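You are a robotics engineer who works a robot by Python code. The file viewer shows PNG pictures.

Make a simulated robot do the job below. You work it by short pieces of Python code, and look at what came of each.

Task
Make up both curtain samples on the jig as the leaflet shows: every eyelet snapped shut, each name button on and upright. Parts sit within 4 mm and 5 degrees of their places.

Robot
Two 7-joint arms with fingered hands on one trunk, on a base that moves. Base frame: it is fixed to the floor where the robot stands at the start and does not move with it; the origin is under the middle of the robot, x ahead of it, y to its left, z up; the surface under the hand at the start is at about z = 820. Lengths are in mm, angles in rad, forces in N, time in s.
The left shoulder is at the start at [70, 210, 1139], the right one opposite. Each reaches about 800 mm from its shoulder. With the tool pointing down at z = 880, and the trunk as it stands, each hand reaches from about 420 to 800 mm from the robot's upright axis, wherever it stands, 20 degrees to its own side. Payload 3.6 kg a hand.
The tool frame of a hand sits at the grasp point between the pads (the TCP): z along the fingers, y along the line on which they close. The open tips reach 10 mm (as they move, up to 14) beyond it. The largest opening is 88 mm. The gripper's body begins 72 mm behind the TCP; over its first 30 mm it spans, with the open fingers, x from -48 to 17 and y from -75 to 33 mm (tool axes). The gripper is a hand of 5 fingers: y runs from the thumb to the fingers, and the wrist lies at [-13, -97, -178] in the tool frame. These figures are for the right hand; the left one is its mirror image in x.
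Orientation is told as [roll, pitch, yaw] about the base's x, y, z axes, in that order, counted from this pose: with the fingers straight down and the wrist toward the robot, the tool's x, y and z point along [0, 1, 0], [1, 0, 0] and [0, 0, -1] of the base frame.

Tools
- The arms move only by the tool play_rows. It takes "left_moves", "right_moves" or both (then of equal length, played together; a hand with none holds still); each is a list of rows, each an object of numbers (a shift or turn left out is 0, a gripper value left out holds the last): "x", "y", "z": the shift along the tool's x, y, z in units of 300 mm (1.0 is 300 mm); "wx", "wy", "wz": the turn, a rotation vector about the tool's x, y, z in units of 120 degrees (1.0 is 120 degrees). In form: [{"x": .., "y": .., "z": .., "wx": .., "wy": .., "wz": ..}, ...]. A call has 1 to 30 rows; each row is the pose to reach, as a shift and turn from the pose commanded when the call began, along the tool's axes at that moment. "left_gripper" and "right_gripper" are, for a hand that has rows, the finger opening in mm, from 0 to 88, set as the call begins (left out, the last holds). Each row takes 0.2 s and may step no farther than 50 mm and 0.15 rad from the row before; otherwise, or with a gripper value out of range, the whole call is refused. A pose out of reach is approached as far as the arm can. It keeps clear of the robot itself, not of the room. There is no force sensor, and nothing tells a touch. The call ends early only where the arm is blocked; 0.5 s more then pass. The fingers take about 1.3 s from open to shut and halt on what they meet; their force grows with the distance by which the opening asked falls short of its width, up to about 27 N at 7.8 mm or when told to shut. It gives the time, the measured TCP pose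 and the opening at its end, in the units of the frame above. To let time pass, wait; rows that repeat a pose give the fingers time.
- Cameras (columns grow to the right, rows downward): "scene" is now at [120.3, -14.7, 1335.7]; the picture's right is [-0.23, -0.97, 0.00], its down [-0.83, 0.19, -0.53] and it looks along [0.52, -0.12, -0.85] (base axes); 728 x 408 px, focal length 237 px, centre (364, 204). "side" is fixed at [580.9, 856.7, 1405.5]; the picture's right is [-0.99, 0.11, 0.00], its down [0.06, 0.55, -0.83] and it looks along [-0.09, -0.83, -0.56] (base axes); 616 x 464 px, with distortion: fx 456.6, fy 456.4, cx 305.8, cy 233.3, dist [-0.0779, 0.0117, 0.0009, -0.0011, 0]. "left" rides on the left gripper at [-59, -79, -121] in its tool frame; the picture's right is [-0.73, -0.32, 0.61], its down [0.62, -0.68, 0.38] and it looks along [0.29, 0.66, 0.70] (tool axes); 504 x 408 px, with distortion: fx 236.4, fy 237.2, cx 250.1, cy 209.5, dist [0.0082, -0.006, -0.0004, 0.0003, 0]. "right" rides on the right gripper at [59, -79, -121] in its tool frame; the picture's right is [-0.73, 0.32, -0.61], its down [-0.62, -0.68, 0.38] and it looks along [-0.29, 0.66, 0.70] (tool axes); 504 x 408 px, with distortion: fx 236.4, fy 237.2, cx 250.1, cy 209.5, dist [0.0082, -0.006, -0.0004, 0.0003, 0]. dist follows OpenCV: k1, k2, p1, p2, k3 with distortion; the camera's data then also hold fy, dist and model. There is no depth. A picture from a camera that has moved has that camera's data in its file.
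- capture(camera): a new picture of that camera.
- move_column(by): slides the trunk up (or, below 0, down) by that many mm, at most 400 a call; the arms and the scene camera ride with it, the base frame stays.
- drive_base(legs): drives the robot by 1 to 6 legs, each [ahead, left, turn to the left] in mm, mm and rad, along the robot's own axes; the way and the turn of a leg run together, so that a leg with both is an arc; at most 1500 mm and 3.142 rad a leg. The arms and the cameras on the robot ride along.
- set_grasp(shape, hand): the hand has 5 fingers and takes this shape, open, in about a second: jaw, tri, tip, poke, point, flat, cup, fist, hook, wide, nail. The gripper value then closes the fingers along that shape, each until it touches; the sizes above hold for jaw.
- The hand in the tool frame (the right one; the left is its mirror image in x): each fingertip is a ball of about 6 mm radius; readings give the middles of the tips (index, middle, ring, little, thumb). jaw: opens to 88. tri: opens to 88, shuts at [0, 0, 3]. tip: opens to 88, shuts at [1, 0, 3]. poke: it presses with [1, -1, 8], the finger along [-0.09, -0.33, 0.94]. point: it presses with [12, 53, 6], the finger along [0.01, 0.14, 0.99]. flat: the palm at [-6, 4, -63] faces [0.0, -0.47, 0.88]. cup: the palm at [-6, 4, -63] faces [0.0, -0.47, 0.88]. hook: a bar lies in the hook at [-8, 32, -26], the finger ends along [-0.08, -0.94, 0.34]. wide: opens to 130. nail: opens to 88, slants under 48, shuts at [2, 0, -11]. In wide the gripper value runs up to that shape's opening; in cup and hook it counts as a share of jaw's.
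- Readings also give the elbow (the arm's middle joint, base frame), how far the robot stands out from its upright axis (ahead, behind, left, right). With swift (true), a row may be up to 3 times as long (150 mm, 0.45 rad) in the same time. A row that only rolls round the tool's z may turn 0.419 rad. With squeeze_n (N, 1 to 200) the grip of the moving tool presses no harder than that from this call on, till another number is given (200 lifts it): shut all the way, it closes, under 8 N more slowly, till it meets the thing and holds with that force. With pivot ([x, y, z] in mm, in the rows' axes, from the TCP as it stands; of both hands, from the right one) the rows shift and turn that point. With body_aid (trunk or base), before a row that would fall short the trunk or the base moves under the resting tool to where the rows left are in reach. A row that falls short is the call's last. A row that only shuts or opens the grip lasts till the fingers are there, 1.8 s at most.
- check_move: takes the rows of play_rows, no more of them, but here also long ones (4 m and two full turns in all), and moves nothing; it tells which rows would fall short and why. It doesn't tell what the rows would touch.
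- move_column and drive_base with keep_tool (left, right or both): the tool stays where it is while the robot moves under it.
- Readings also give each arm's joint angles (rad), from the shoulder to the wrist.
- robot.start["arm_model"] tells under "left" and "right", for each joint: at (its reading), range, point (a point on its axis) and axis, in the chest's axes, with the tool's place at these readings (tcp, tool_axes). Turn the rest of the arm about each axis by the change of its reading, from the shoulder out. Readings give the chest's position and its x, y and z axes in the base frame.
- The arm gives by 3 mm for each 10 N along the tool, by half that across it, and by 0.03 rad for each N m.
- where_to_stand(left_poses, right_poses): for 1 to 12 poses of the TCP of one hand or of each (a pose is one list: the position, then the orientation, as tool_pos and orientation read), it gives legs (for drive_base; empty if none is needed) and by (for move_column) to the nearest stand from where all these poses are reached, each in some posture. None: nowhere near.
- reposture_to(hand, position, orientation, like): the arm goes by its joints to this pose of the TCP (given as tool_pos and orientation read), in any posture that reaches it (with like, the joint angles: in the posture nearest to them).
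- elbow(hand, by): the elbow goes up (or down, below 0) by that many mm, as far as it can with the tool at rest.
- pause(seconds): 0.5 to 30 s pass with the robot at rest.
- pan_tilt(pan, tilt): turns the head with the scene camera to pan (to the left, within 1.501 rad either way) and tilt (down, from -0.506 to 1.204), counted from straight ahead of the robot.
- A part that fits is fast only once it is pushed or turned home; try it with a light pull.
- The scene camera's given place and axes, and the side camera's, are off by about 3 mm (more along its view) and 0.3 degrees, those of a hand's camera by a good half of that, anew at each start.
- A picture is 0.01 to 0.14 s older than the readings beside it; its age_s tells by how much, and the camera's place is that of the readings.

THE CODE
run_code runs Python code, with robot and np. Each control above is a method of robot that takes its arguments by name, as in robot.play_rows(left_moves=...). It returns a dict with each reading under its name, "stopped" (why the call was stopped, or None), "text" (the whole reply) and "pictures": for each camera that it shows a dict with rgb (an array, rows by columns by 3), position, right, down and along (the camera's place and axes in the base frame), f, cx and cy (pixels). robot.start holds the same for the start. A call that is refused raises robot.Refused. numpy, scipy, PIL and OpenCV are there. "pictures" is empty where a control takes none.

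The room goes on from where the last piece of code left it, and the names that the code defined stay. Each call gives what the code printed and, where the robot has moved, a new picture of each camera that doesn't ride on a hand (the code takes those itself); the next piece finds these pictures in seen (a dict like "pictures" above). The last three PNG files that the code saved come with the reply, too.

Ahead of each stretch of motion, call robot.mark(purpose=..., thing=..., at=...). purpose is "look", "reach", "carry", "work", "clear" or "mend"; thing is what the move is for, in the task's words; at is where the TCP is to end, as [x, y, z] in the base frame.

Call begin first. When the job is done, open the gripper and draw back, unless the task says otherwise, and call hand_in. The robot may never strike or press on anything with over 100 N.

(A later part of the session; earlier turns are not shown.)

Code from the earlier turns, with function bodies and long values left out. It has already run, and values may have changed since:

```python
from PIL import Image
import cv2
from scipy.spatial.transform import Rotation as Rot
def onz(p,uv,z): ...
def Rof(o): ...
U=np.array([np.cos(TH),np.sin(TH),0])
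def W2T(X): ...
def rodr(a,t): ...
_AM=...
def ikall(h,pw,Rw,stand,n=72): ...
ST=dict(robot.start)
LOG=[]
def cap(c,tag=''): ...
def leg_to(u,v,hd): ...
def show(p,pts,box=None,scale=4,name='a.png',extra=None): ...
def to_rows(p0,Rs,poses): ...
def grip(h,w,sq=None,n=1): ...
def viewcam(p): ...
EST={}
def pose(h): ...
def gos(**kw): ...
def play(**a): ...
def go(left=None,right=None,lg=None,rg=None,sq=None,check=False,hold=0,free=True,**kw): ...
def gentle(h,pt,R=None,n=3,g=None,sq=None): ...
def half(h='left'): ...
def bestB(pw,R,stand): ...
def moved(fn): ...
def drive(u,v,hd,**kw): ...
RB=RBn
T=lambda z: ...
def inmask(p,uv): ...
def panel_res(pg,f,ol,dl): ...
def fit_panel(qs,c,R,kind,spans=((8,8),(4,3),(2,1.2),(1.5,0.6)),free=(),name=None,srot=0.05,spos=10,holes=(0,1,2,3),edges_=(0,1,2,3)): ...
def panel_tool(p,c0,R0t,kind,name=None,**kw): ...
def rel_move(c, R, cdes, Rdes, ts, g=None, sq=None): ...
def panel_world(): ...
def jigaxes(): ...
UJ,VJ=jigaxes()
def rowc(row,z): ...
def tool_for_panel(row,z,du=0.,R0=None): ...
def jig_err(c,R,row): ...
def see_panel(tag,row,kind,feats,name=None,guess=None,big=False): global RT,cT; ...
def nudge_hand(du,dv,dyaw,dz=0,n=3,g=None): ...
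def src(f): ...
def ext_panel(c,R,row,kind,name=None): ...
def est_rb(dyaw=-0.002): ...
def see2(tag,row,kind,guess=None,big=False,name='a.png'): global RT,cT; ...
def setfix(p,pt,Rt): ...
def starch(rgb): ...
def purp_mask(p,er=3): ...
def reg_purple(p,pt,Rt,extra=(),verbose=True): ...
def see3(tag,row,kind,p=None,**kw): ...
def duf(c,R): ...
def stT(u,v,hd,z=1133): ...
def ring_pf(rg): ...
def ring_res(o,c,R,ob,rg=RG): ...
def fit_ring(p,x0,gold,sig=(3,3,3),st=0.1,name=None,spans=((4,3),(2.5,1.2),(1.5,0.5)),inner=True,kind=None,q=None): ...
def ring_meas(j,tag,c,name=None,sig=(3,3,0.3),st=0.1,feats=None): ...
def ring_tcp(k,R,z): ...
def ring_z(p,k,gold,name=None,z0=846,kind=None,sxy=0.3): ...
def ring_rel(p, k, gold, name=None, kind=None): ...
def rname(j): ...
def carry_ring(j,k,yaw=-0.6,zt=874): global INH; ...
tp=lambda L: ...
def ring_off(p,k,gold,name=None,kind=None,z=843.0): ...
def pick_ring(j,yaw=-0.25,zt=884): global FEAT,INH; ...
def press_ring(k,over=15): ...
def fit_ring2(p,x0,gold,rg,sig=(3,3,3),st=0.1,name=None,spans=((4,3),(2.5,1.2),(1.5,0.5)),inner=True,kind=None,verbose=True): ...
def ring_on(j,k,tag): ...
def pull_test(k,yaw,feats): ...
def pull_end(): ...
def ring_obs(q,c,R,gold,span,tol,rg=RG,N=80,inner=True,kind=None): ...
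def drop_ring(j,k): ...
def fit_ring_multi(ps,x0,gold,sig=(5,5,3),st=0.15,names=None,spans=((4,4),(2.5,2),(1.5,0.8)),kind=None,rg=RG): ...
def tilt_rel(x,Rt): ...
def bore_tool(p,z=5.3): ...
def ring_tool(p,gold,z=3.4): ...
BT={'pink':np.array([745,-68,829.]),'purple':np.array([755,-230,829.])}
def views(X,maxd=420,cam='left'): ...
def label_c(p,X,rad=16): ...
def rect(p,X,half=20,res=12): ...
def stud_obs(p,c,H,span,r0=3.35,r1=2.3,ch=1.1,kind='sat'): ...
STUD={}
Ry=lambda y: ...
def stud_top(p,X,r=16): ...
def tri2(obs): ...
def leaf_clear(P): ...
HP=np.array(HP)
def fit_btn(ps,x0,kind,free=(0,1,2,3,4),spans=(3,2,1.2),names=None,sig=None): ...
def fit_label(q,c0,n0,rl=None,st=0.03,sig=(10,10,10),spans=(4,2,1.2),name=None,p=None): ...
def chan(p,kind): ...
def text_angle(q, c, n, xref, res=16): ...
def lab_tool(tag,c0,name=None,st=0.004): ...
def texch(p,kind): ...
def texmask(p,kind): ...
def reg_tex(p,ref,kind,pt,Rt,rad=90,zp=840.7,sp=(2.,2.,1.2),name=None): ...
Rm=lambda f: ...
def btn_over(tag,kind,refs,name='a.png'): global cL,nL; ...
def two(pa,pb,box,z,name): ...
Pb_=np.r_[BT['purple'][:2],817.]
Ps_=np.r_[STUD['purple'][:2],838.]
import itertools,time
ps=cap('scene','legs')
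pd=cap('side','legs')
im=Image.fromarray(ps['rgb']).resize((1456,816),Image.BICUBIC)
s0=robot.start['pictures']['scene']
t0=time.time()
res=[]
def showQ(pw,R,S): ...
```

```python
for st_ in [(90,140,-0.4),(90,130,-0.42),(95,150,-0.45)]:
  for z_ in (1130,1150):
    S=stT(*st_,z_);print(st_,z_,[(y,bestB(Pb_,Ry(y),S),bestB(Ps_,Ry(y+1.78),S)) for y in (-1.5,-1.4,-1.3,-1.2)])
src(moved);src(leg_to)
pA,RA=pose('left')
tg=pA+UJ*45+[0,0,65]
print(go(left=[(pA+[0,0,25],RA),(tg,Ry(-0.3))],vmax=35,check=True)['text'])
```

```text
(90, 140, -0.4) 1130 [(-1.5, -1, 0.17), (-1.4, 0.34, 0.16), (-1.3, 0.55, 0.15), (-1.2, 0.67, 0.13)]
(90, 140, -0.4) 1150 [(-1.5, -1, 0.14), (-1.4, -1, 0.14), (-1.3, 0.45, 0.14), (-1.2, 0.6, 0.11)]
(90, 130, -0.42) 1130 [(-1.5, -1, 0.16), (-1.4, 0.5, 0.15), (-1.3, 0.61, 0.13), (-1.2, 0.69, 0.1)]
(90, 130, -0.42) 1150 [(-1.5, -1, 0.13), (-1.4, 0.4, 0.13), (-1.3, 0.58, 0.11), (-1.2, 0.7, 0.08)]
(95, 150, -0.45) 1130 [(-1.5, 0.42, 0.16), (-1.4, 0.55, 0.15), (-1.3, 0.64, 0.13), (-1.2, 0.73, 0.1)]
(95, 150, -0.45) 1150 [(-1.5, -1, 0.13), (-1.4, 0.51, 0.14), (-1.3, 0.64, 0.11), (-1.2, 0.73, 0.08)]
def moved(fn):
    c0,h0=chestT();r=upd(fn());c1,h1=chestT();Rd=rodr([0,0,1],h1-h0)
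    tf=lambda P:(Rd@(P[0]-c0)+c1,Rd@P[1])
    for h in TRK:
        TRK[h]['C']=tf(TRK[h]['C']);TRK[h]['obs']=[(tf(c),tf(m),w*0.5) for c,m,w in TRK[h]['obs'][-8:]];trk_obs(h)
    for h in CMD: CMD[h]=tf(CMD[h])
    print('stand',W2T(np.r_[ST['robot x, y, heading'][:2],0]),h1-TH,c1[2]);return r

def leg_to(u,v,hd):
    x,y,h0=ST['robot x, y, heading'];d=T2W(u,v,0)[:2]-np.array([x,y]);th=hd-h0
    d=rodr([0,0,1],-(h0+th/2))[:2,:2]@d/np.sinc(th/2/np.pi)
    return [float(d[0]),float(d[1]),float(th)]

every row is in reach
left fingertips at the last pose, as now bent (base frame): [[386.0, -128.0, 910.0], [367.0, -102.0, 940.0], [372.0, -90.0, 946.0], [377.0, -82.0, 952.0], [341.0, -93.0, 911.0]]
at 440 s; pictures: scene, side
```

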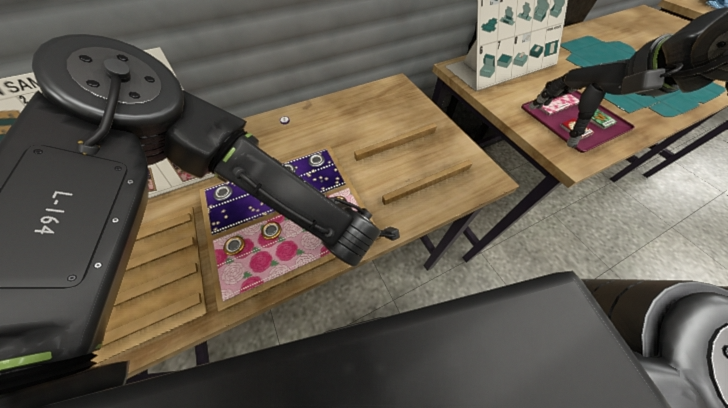

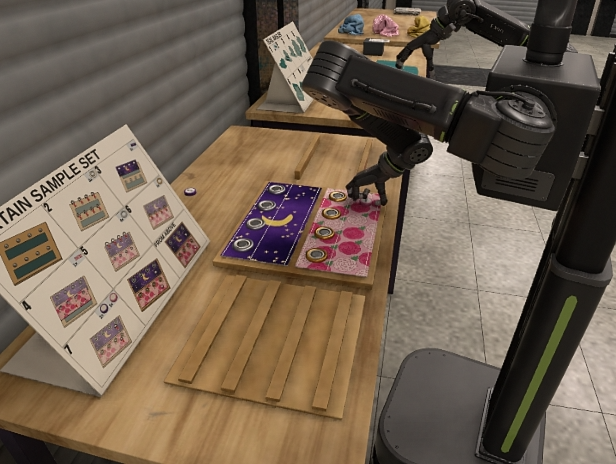

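```python
robot.mark(purpose='clear',thing='pink name button',at=[float(v) for v in tg])
gos(left=[(pA+[0,0,25],RA),(tg,Ry(-0.3))],vmax=35)
p=cap('left','after pink')
robot.mark(purpose='reach',thing='purple name button',at=[float(v) for v in np.r_[BT['purple'][:2],842]])
drive(95,150,-0.45)
print(W2T(np.array(ST['left_tool_pos'])),ST['left_orientation'],ST['left_joint angles'],ST['stopped'])
p2=cap('left','after drive')
Image.fromarray(np.hstack([cv2.resize(q['rgb'],None,fx=1.5,fy=1.5,interpolation=cv2.INTER_CUBIC) for q in (p,p2)])).save('a.png')
```

```text
stand [ 98.9 155.4   0. ] -0.45537554120840334 1146.8
[454.8 -45.3 901.3] [0.001, 0.001, -0.884] [1.981, 0.143, -2.168, 2.183, 0.96, -1.189, 2.164] None
at 444 s; pictures: scene, side, a.png
```

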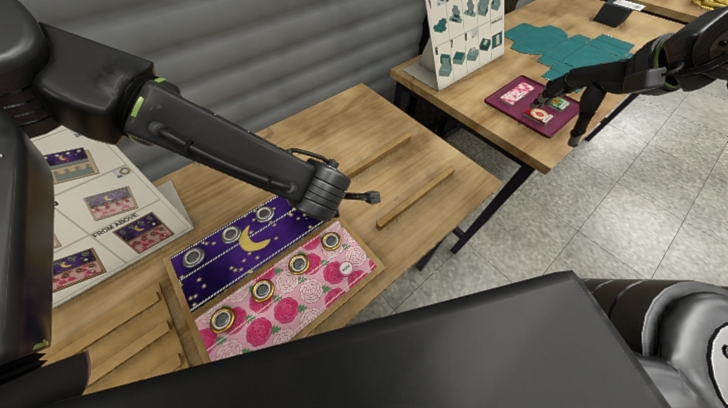

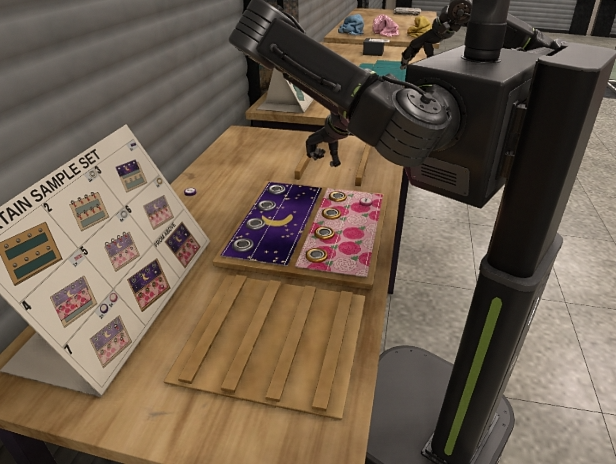

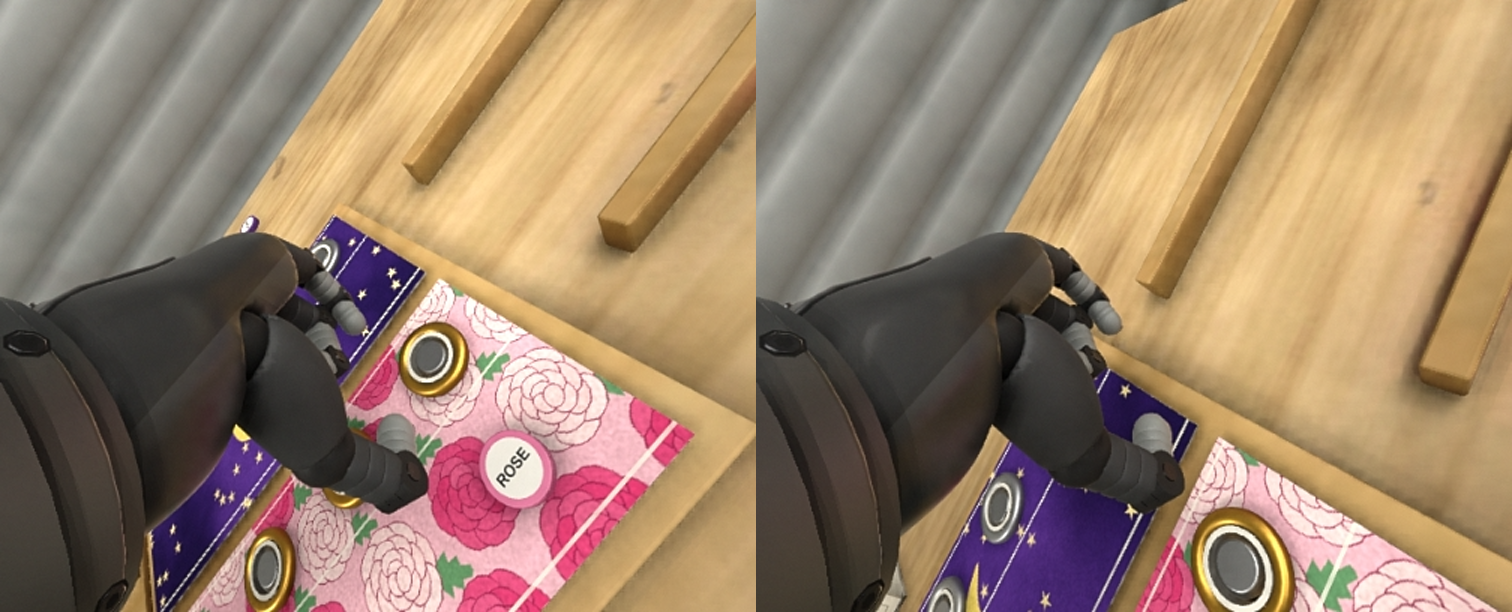

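```python
pA,RA=pose('left')
def seq(y0,lean=0.0):
    Rp=Ry(y0)@rodr([0,1,0],lean);Rq=Ry(y0+1.78)@rodr([0,1,0],lean);B=np.r_[BT['purple'][:2],842.];S_=np.r_[STUD['purple'][:2],855.]
    L=[];rv=Rot.from_matrix(Rp@RA.T).as_rotvec()
    for t in np.linspace(0,1,7)[1:]: L.append((pA+(B-pA)*t,Rot.from_rotvec(rv*t).as_matrix()@RA))
    L.append((B-[0,0,26],Rp));L.append((B+[0,0,13],Rp))
    for t in np.linspace(0,1,15)[1:]: L.append((B+[0,0,13]+(S_-B-[0,0,13])*t,Ry(y0+1.78*t)@rodr([0,1,0],lean)))
    L.append((S_-[0,0,18],Rq));L.append((S_+[0,0,20],Rq))
    return to_rows(pA,RA,L)
for y0 in (-1.5,-1.4,-1.3):
    print(y0,robot.check_move(left_moves=seq(y0))['text'][:420])
```

```text
-1.5 every row is in reach
left fingertips at the last pose, as now bent (base frame): [[499.0, -154.0, 884.0], [469.0, -143.0, 914.0], [466.0, -130.0, 920.0], [466.0, -120.0, 926.0], [442.0, -149.0, 885.0]]
-1.4 every row is in reach
left fingertips at the last pose, as now bent (base frame): [[499.0, -151.0, 884.0], [468.0, -143.0, 914.0], [464.0, -130.0, 920.0], [463.0, -120.0, 926.0], [442.0, -152.0, 885.0]]
-1.3 every row is in reach
left fingertips at the last pose, as now bent (base frame): [[499.0, -149.0, 884.0], [467.0, -144.0, 914.0], [462.0, -131.0, 920.0], [460.0, -121.0, 926.0], [442.0, -155.0, 885.0]]
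at 444 s; pictures: scene, side
```

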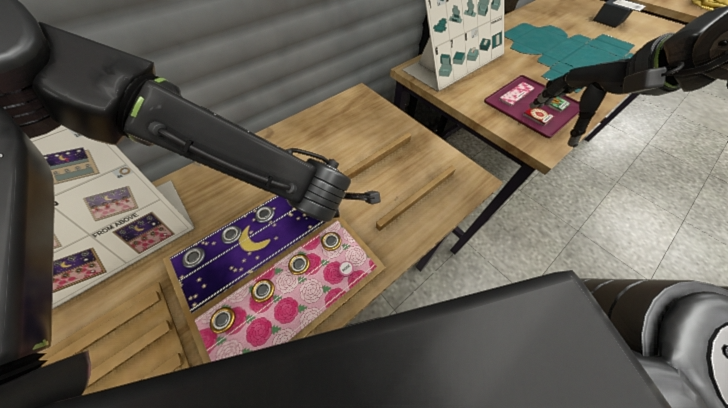

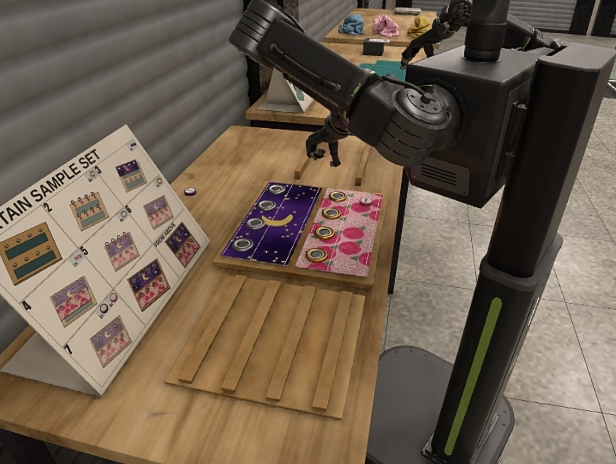

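```python
Y0=-1.4;Rp=Ry(Y0)
hov=np.r_[BT['purple'][:2],842.]-np.r_[(Rp@[-0.9,0,0])[:2],0]
robot.mark(purpose='reach',thing='purple name button',at=[float(v) for v in hov])
half()
print(pose('left')[0],np.array(ST['left_tool_pos'])+RB)
gos(left=[(hov+[0,0,16]-U*25,Ry(Y0+0.05)),(hov,Rp)],lg=44,vmax=45)
Rt=Rof(ST['left_orientation']);pt=np.array(ST['left_tool_pos'])+RB
c0=Rt.T@(BT['purple']-pt);print(pt,hov,c0,ST['left_joint angles'],W2T(np.array(ST['left_elbow'])))
p,c1,n1,a1=lab_tool('moon hover',c0,'b.png');show(p,None,None,2,'a.png')
```

```text
[ 411.6 -197.9  902. ] [ 411.6 -197.6  903.3]
[ 765.2 -239.   840.9] [ 764.4 -238.1  842. ] [-1.8 -0.7 12.1] [1.367, 0.457, -1.655, 0.653, 2.152, -0.89, -1.0] [ 554.8  283.1 1089. ]
  [268 moon hover] label in tool [-4.2 -3.4 11.3] n 83 tilt [-0.  0.] text 78.4 78.0 w 43.5 z read 838.9 tips [[-1.3, 28.0, -9.9], [0.2, -28.7, -10.3]]
at 447 s; pictures: scene, side, b.png, a.png
```

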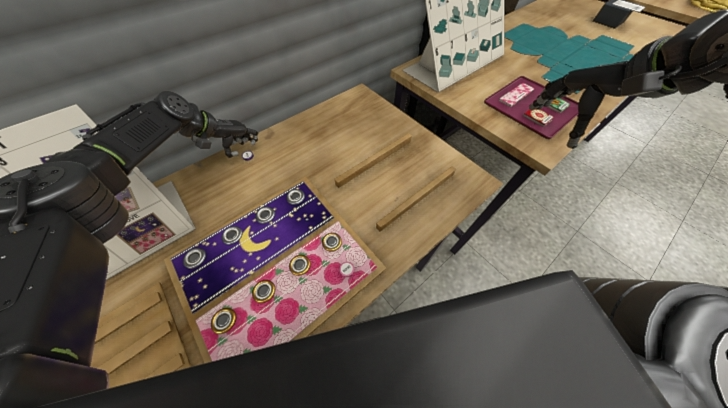

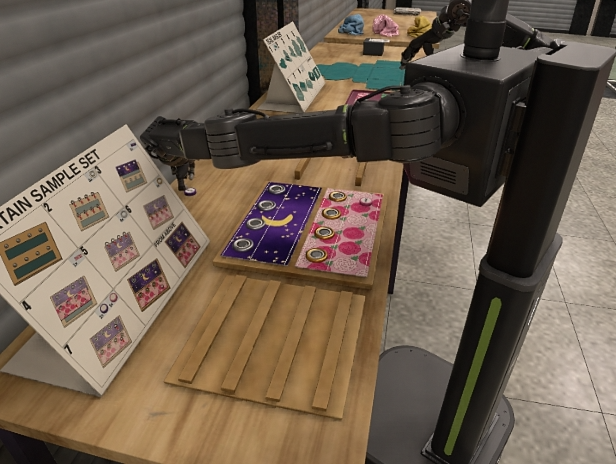

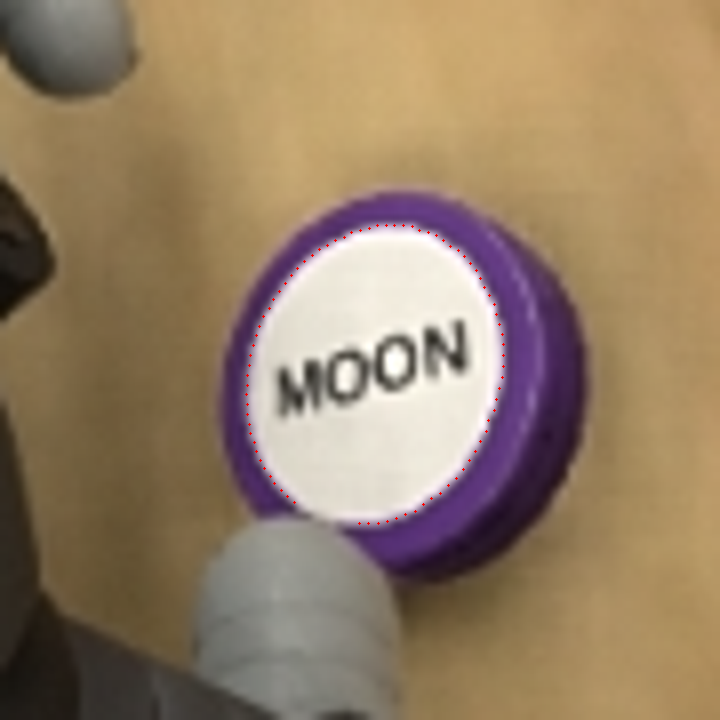

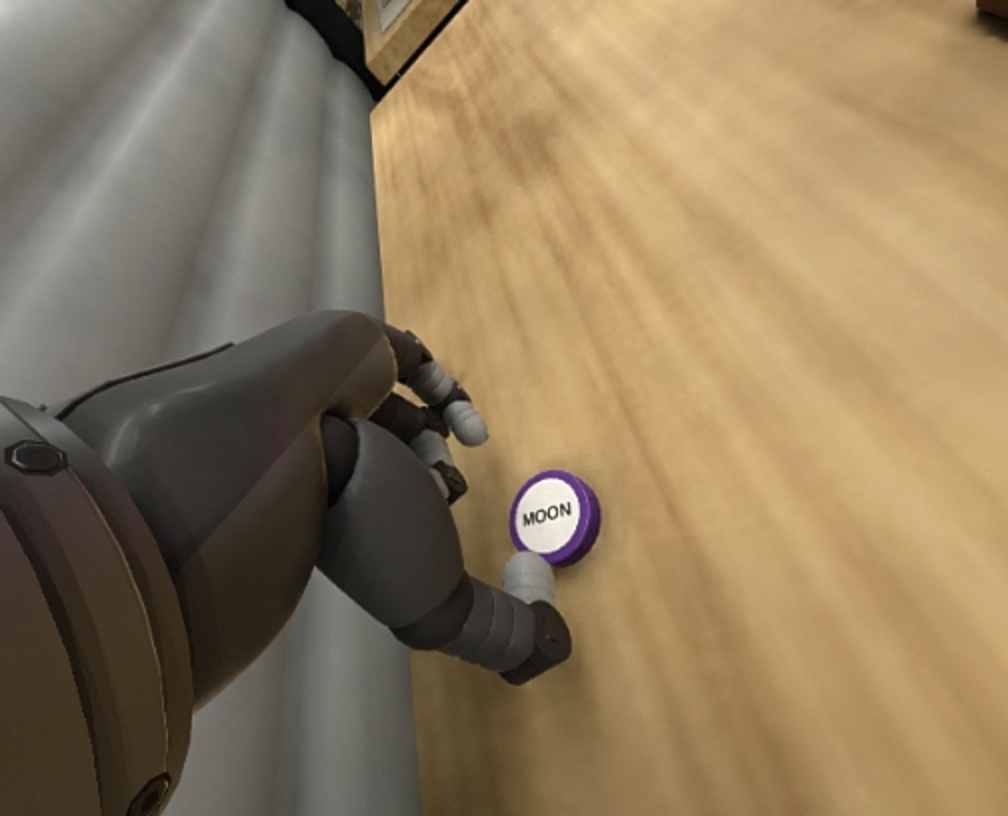

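```python
EST['left']=(pt,Rt);tg=pt+Rt@(c1-np.array([-0.9,0,-10.8]))
robot.mark(purpose='reach',thing='purple name button',at=[float(v) for v in tg])
gos(left=[(tg+[0,0,14],Rt),(tg,Rt)],lg=40,vmax=12)
p,c2,n2,a2_=lab_tool('moon down',np.array([-0.9,0,-10.8]),None);show(p,None,None,2,'a.png')
print(tg,np.array(ST['left_tool_pos'])+RB,ST['left_orientation'])
```

```text
[269 moon down] label in tool [ -2.6   0.4 -10.1] n 77 tilt [-0.  0.] text 80.5 78.3 w 40.4 z read 816.3 tips [[-1.0, 26.1, -10.5], [-0.2, -26.3, -11.3]]
[ 762.5 -235.1  818.8] [ 763.6 -234.9  818.3] [-0.002, 0.002, -1.746]
at 448 s; pictures: scene, side, a.png
```

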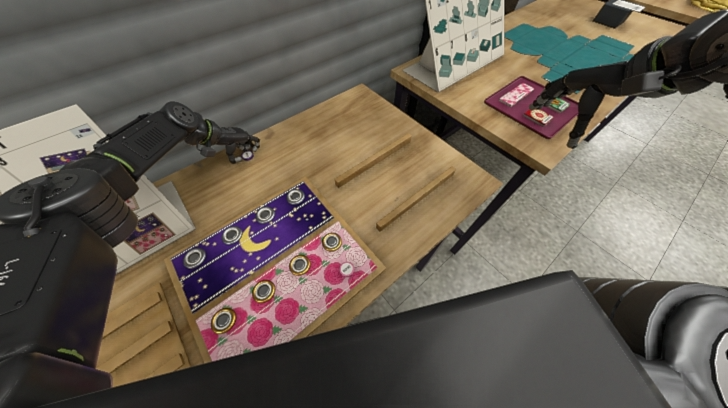

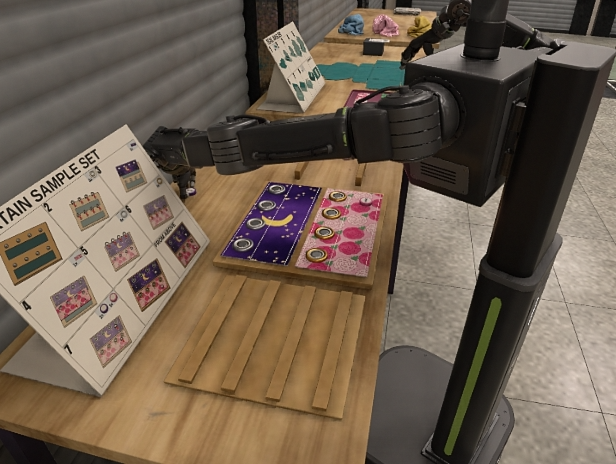

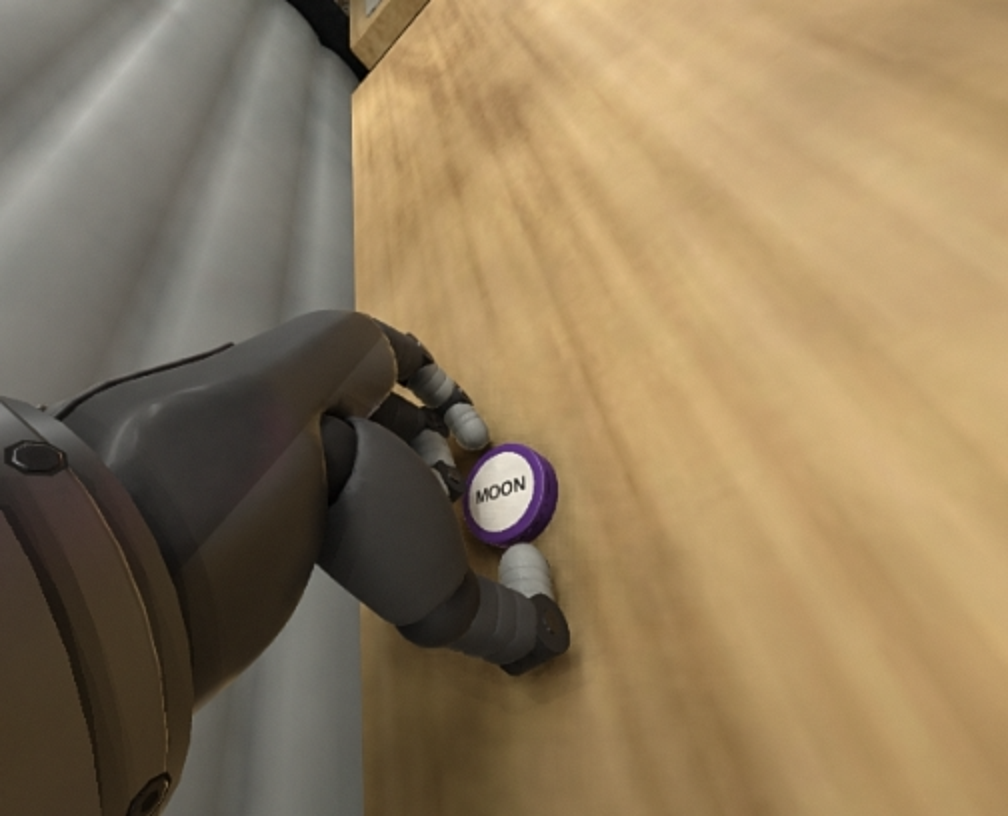

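```python
pA,RA=pose('left');tg=pA+RA@np.array([-2.0,0.3,2.3])
play(left_moves=to_rows(pA,RA,[(pA+RA@np.array([-2.0,0.3,0.6]),RA),(tg,RA)]))
p,c2,n2,a2_=lab_tool('moon down2',np.array([-0.9,0,-11.8]),None)
```

```text
[270 moon down2] label in tool [ -0.6   0.2 -11.6] n 74 tilt [-0.1  0. ] text 80.9 78.1 w 40.7 z read 816.2 tips [[-1.0, 25.9, -10.8], [-0.2, -26.3, -11.3]]
at 449 s; pictures: scene, side
```

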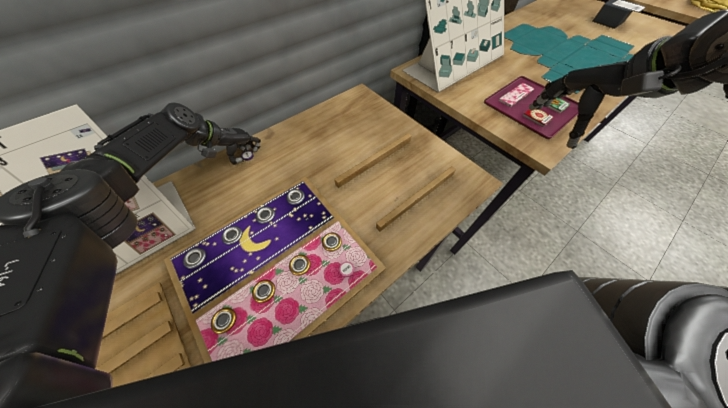

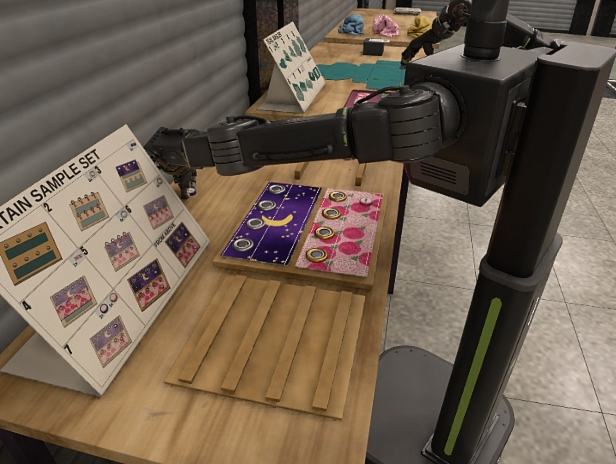

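```python
grip('left',22,sq=2.5)
p,cL,nL,aL=lab_tool('moon grip',c2,None,st=0.1)
pA,RA=pose('left')
robot.mark(purpose='carry',thing='purple name button',at=[float(v) for v in np.r_[STUD['purple'][:2],838.]])
gentle('left',pA+[0,0,14],n=3)
p,cL,nL,aL=lab_tool('moon lift',cL,'b.png',st=0.1);show(p,None,None,2,'a.png')
```

```text
[271 moon grip] label in tool [ -0.5  -0.2 -11.7] n 68 tilt [0.2 0.3] text 81.3 79.4 w 29.0 z read 816.4 tips [[-1.2, 20.7, -10.0], [-0.7, -22.5, -11.0]]
  [272 moon lift] label in tool [  0.1   0.4 -11.9] n 68 tilt [0.8 0.7] text 82.8 79.1 w 28.1 z read 827.2 tips [[-1.5, 19.1, -10.2], [-1.3, -21.9, -11.8]]
at 452 s; pictures: scene, side, b.png, a.png
```

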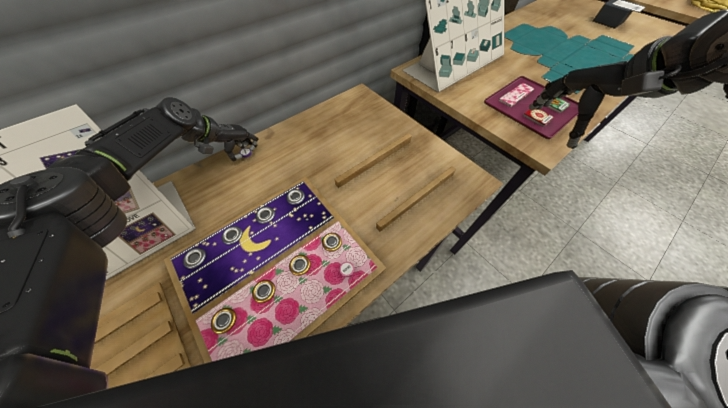

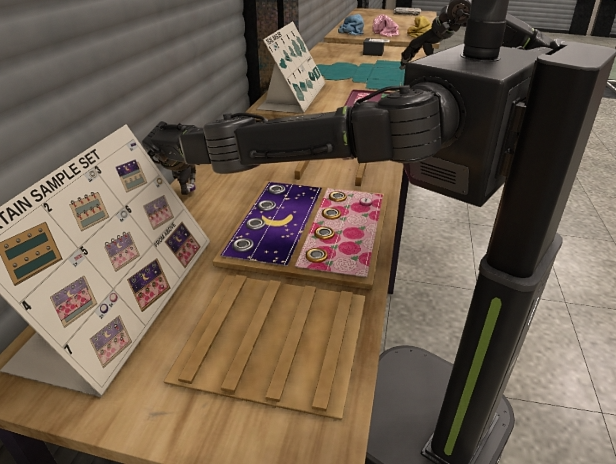

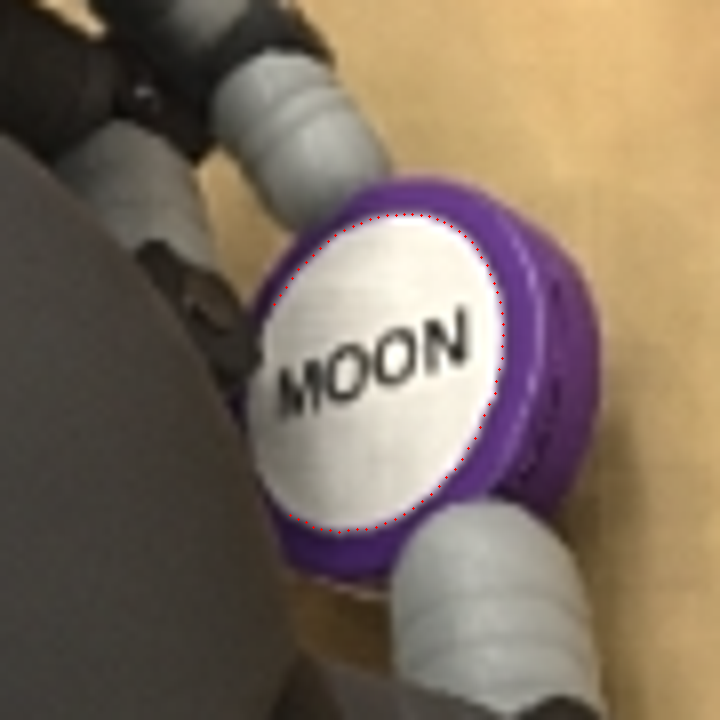

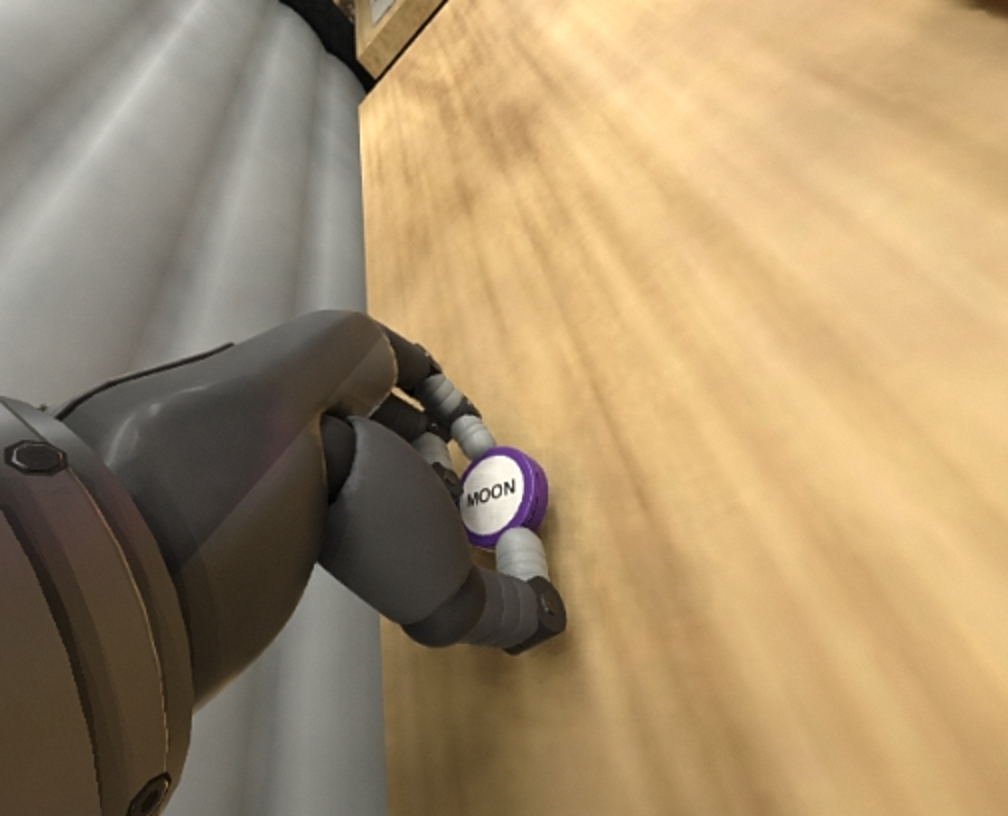

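```python
Rt=Rof(ST['left_orientation']);pt=np.array(ST['left_tool_pos'])+RB;EST['left']=(pt,Rt)
dy=np.radians(100.9);Rz=lambda a:rodr([0,0,1],a);Rq=Rz(dy)@Rt
hov=np.r_[STUD['purple'][:2],862.]-Rq@cL
dirn=(hov-pt);dirn[2]=0;dirn/=np.linalg.norm(dirn)
W=[(pt+dirn*70+[0,0,26],Rz(dy*0.24)@Rt),(np.r_[hov[:2],857]-dirn*45,Rz(dy*0.86)@Rt),(hov,Rq)]
gos(left=W,vmax=42)
p,cL,nL,aL=lab_tool('moon over',cL,'b.png',st=0.1);show(p,None,None,2,'a.png')
print(hov,np.array(ST['left_tool_pos'])+RB,ST['left_orientation'],ST['left_joint angles'])
```

```text
[273 moon over] label in tool [  0.2   0.1 -12. ] n 62 tilt [ 1.2 -0.1] text -3.3 -0.8 w 28.2 z read 848.6 tips [[-1.5, 19.1, -10.2], [-1.1, -20.8, -12.1]]
[ 469.5 -150.5  850.1] [ 469.7 -151.3  850.6] [0.001, -0.002, 0.015] [1.906, 0.045, -2.295, 2.033, 1.314, -1.4, 2.806]
at 456 s; pictures: scene, side, b.png, a.png
```

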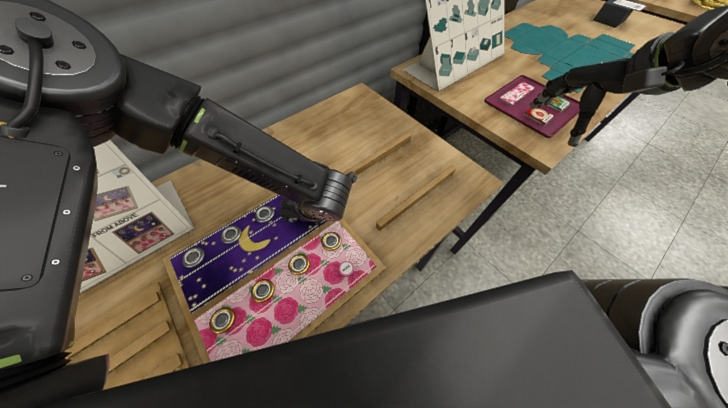

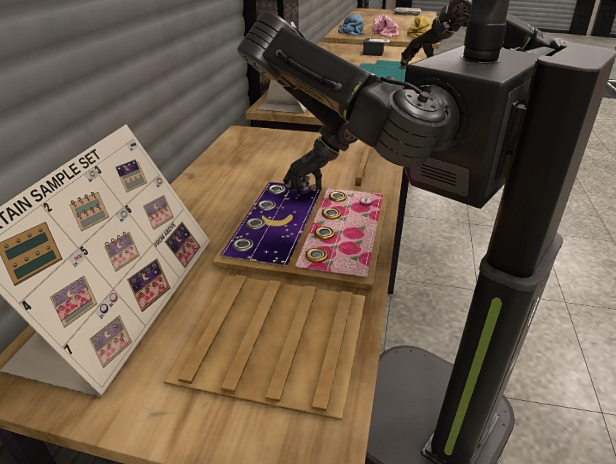

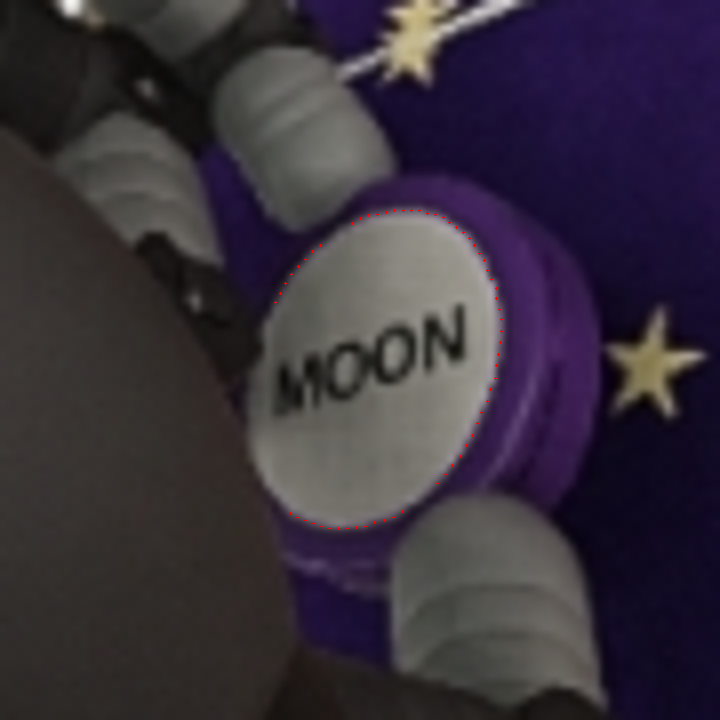

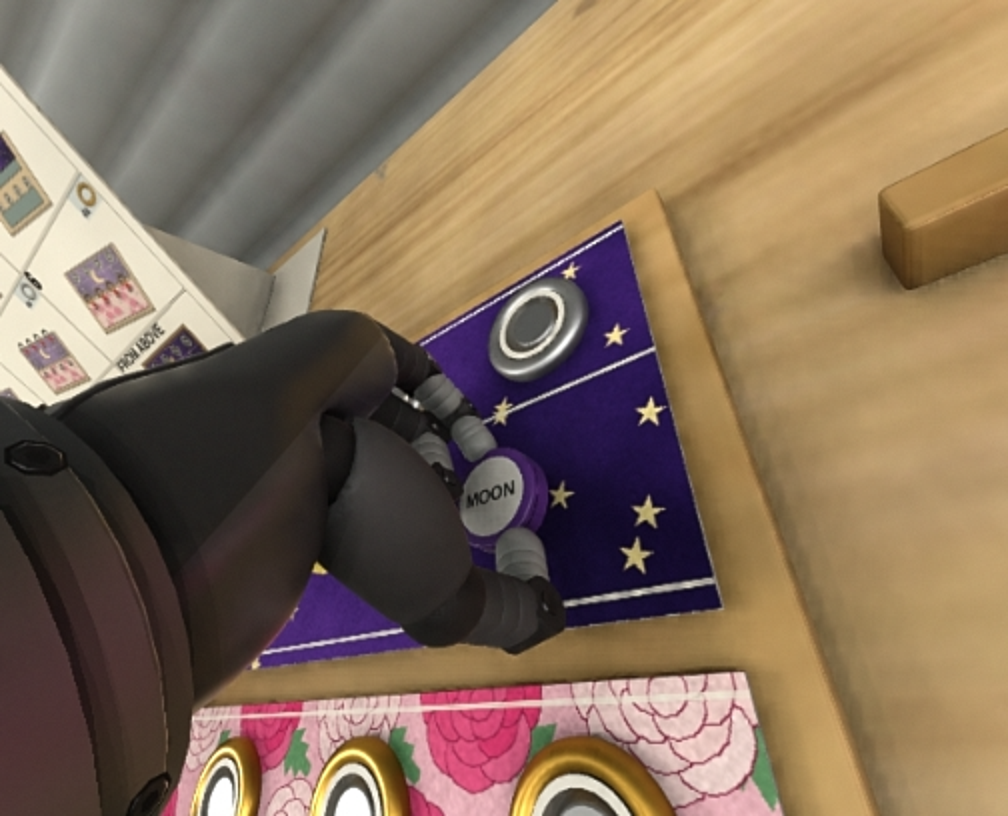

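```python
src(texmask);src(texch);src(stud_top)
pM=p;pt0=np.array(ST['left_tool_pos'])+RB;Rt0=Rof(ST['left_orientation'])
M=texmask(pM,'purple');im=pM['rgb'].copy();im[~M]//=4
outs={}
for r_ in (177,178,179,180,181,182,187):
    try:
        print(r_,end=' ');outs[r_]=reg_tex(dict(pM),LOG[r_],'purple',pt0,Rt0)
    except Exception as ex: print(ex)
Image.fromarray(cv2.resize(im,None,fx=2,fy=2)).save('a.png')
Image.fromarray(np.vstack([np.hstack([LOG[i]['rgb'] for i in row]) for row in ((177,178,179),(181,182,187))])).save('b.png')
```

```text
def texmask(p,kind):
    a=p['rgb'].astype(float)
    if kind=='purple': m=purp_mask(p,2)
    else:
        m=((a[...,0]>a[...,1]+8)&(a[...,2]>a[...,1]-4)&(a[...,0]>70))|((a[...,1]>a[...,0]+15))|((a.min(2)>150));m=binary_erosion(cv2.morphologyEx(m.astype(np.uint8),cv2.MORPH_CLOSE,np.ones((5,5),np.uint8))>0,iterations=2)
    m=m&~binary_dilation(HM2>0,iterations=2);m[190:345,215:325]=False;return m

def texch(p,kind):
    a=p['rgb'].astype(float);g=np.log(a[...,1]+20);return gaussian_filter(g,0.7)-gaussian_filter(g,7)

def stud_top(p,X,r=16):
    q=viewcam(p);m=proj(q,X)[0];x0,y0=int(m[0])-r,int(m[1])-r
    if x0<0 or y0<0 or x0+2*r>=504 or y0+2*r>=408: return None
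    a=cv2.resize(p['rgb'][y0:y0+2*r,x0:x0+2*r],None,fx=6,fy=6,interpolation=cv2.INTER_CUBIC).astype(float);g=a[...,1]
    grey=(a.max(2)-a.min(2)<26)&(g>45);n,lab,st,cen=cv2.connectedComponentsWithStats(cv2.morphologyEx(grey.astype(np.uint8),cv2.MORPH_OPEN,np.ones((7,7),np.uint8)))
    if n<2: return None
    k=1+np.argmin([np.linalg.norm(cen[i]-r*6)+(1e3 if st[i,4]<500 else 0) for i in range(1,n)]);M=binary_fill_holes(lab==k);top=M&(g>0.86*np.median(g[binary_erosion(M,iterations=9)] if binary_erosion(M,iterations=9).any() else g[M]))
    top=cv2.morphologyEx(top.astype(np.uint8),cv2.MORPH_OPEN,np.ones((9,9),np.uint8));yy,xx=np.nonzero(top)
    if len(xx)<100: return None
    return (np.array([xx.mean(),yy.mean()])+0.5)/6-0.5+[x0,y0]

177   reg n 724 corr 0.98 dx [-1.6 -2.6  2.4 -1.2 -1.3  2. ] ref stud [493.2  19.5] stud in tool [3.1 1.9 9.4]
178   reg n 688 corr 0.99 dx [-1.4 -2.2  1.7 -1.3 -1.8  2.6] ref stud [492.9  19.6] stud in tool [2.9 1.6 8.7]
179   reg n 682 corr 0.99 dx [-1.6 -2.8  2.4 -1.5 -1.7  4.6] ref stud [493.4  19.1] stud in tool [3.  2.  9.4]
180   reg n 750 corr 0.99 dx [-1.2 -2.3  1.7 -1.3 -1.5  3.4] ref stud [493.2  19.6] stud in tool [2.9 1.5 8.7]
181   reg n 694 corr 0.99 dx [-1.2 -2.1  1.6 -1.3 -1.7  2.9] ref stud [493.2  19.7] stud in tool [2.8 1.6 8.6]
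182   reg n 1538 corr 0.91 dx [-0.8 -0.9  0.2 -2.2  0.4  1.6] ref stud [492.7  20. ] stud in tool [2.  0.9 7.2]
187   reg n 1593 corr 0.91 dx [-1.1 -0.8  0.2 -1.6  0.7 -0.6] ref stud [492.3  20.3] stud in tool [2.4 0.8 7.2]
at 456 s; pictures: a.png, b.png
```

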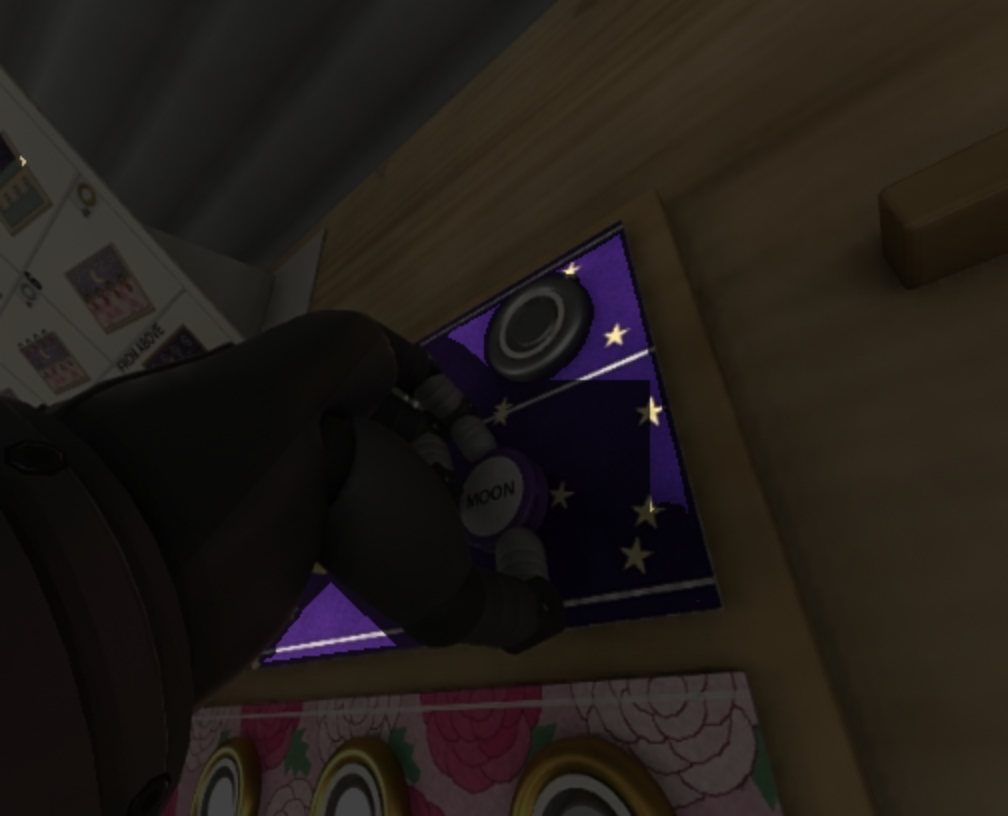

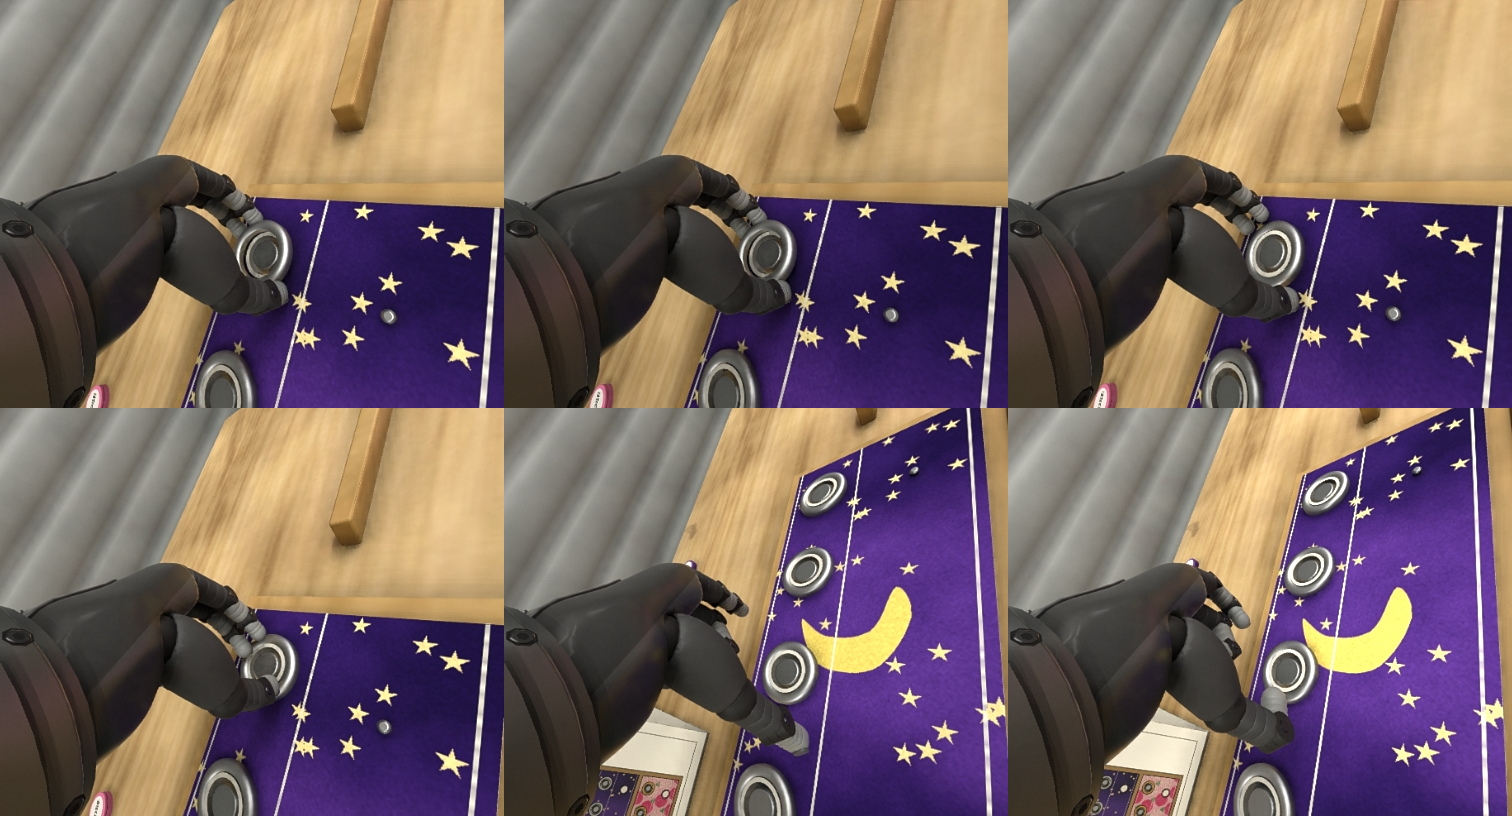

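```python
_texmask0=texmask
def texmask(p,kind):
    if 'tm' in p: return p['tm']
    return _texmask0(p,kind)
def my_mask(p,pt,Rt,kind):
    # panel area by geometry, without hand, fingers and button
    q=dict(p);setfix(q,pt,Rt);qq=viewcam(q);row=0 if kind=='purple' else 1
    m=np.ones((408,504),np.uint8)
    poly=np.array([(0,0),(150,140),(195,150),(222,183),(243,205),(252,218),(266,224),(275,236),(276,260),(277,283),(287,298),(287,322),(262,334),(200,330),(150,295),(90,365),(80,408),(0,408)])
    cv2.fillPoly(m,[poly.astype(np.int32)],0)
    Z=np.array(np.meshgrid(np.arange(504),np.arange(408))).reshape(2,-1).T.astype(float);X=onz(qq,Z,840.7)-rowc(row,840.7)
    a,b=X@-VJ,X@UJ;ok=(np.abs(a)<168)&(b>-108)&(b<30)
    return (m>0)&ok.reshape(408,504)
pM['tm']=my_mask(pM,outs[181][0],outs[181][1],'purple');im=pM['rgb'].copy();im[~pM['tm']]//=4
Image.fromarray(cv2.resize(im,None,fx=2,fy=2)).save('a.png')
for r_ in (177,178,179,180,181,182,187):
    print(r_,end=' ');outs[r_]=reg_tex(dict(pM),LOG[r_],'purple',pt0,Rt0,sp=(3,3,2))
```

```text
177   reg n 5929 corr 0.94 dx [-2.1 -2.5  2.5  1.3  0.9 14.2] ref stud [493.2  19.5] stud in tool [3.  2.4 9.5]
178   reg n 5843 corr 0.94 dx [-2.2 -2.2  2.4  1.3  1.2 12.2] ref stud [492.9  19.6] stud in tool [2.9 2.4 9.3]
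179   reg n 5788 corr 0.94 dx [-2.  -2.7  2.4  2.6  0.7 17.7] ref stud [493.4  19.1] stud in tool [2.8 2.4 9.4]
180   reg n 6001 corr 0.95 dx [-1.8 -2.3  2.2  2.8  0.6 14.4] ref stud [493.2  19.6] stud in tool [2.8 2.2 9.2]
181   reg n 5834 corr 0.95 dx [-1.8 -2.1  2.2  2.6  0.6 12. ] ref stud [493.2  19.7] stud in tool [2.8 2.2 9.2]
182   reg n 8026 corr 0.91 dx [-1.2 -0.9  1.1  1.8  7.2  1.6] ref stud [492.7  20. ] stud in tool [2.  1.3 8.1]
187   reg n 8097 corr 0.91 dx [-1.6 -0.7  1.4  1.6  7.3 -2.7] ref stud [492.3  20.3] stud in tool [2.2 1.4 8.3]
at 456 s; pictures: a.png
```

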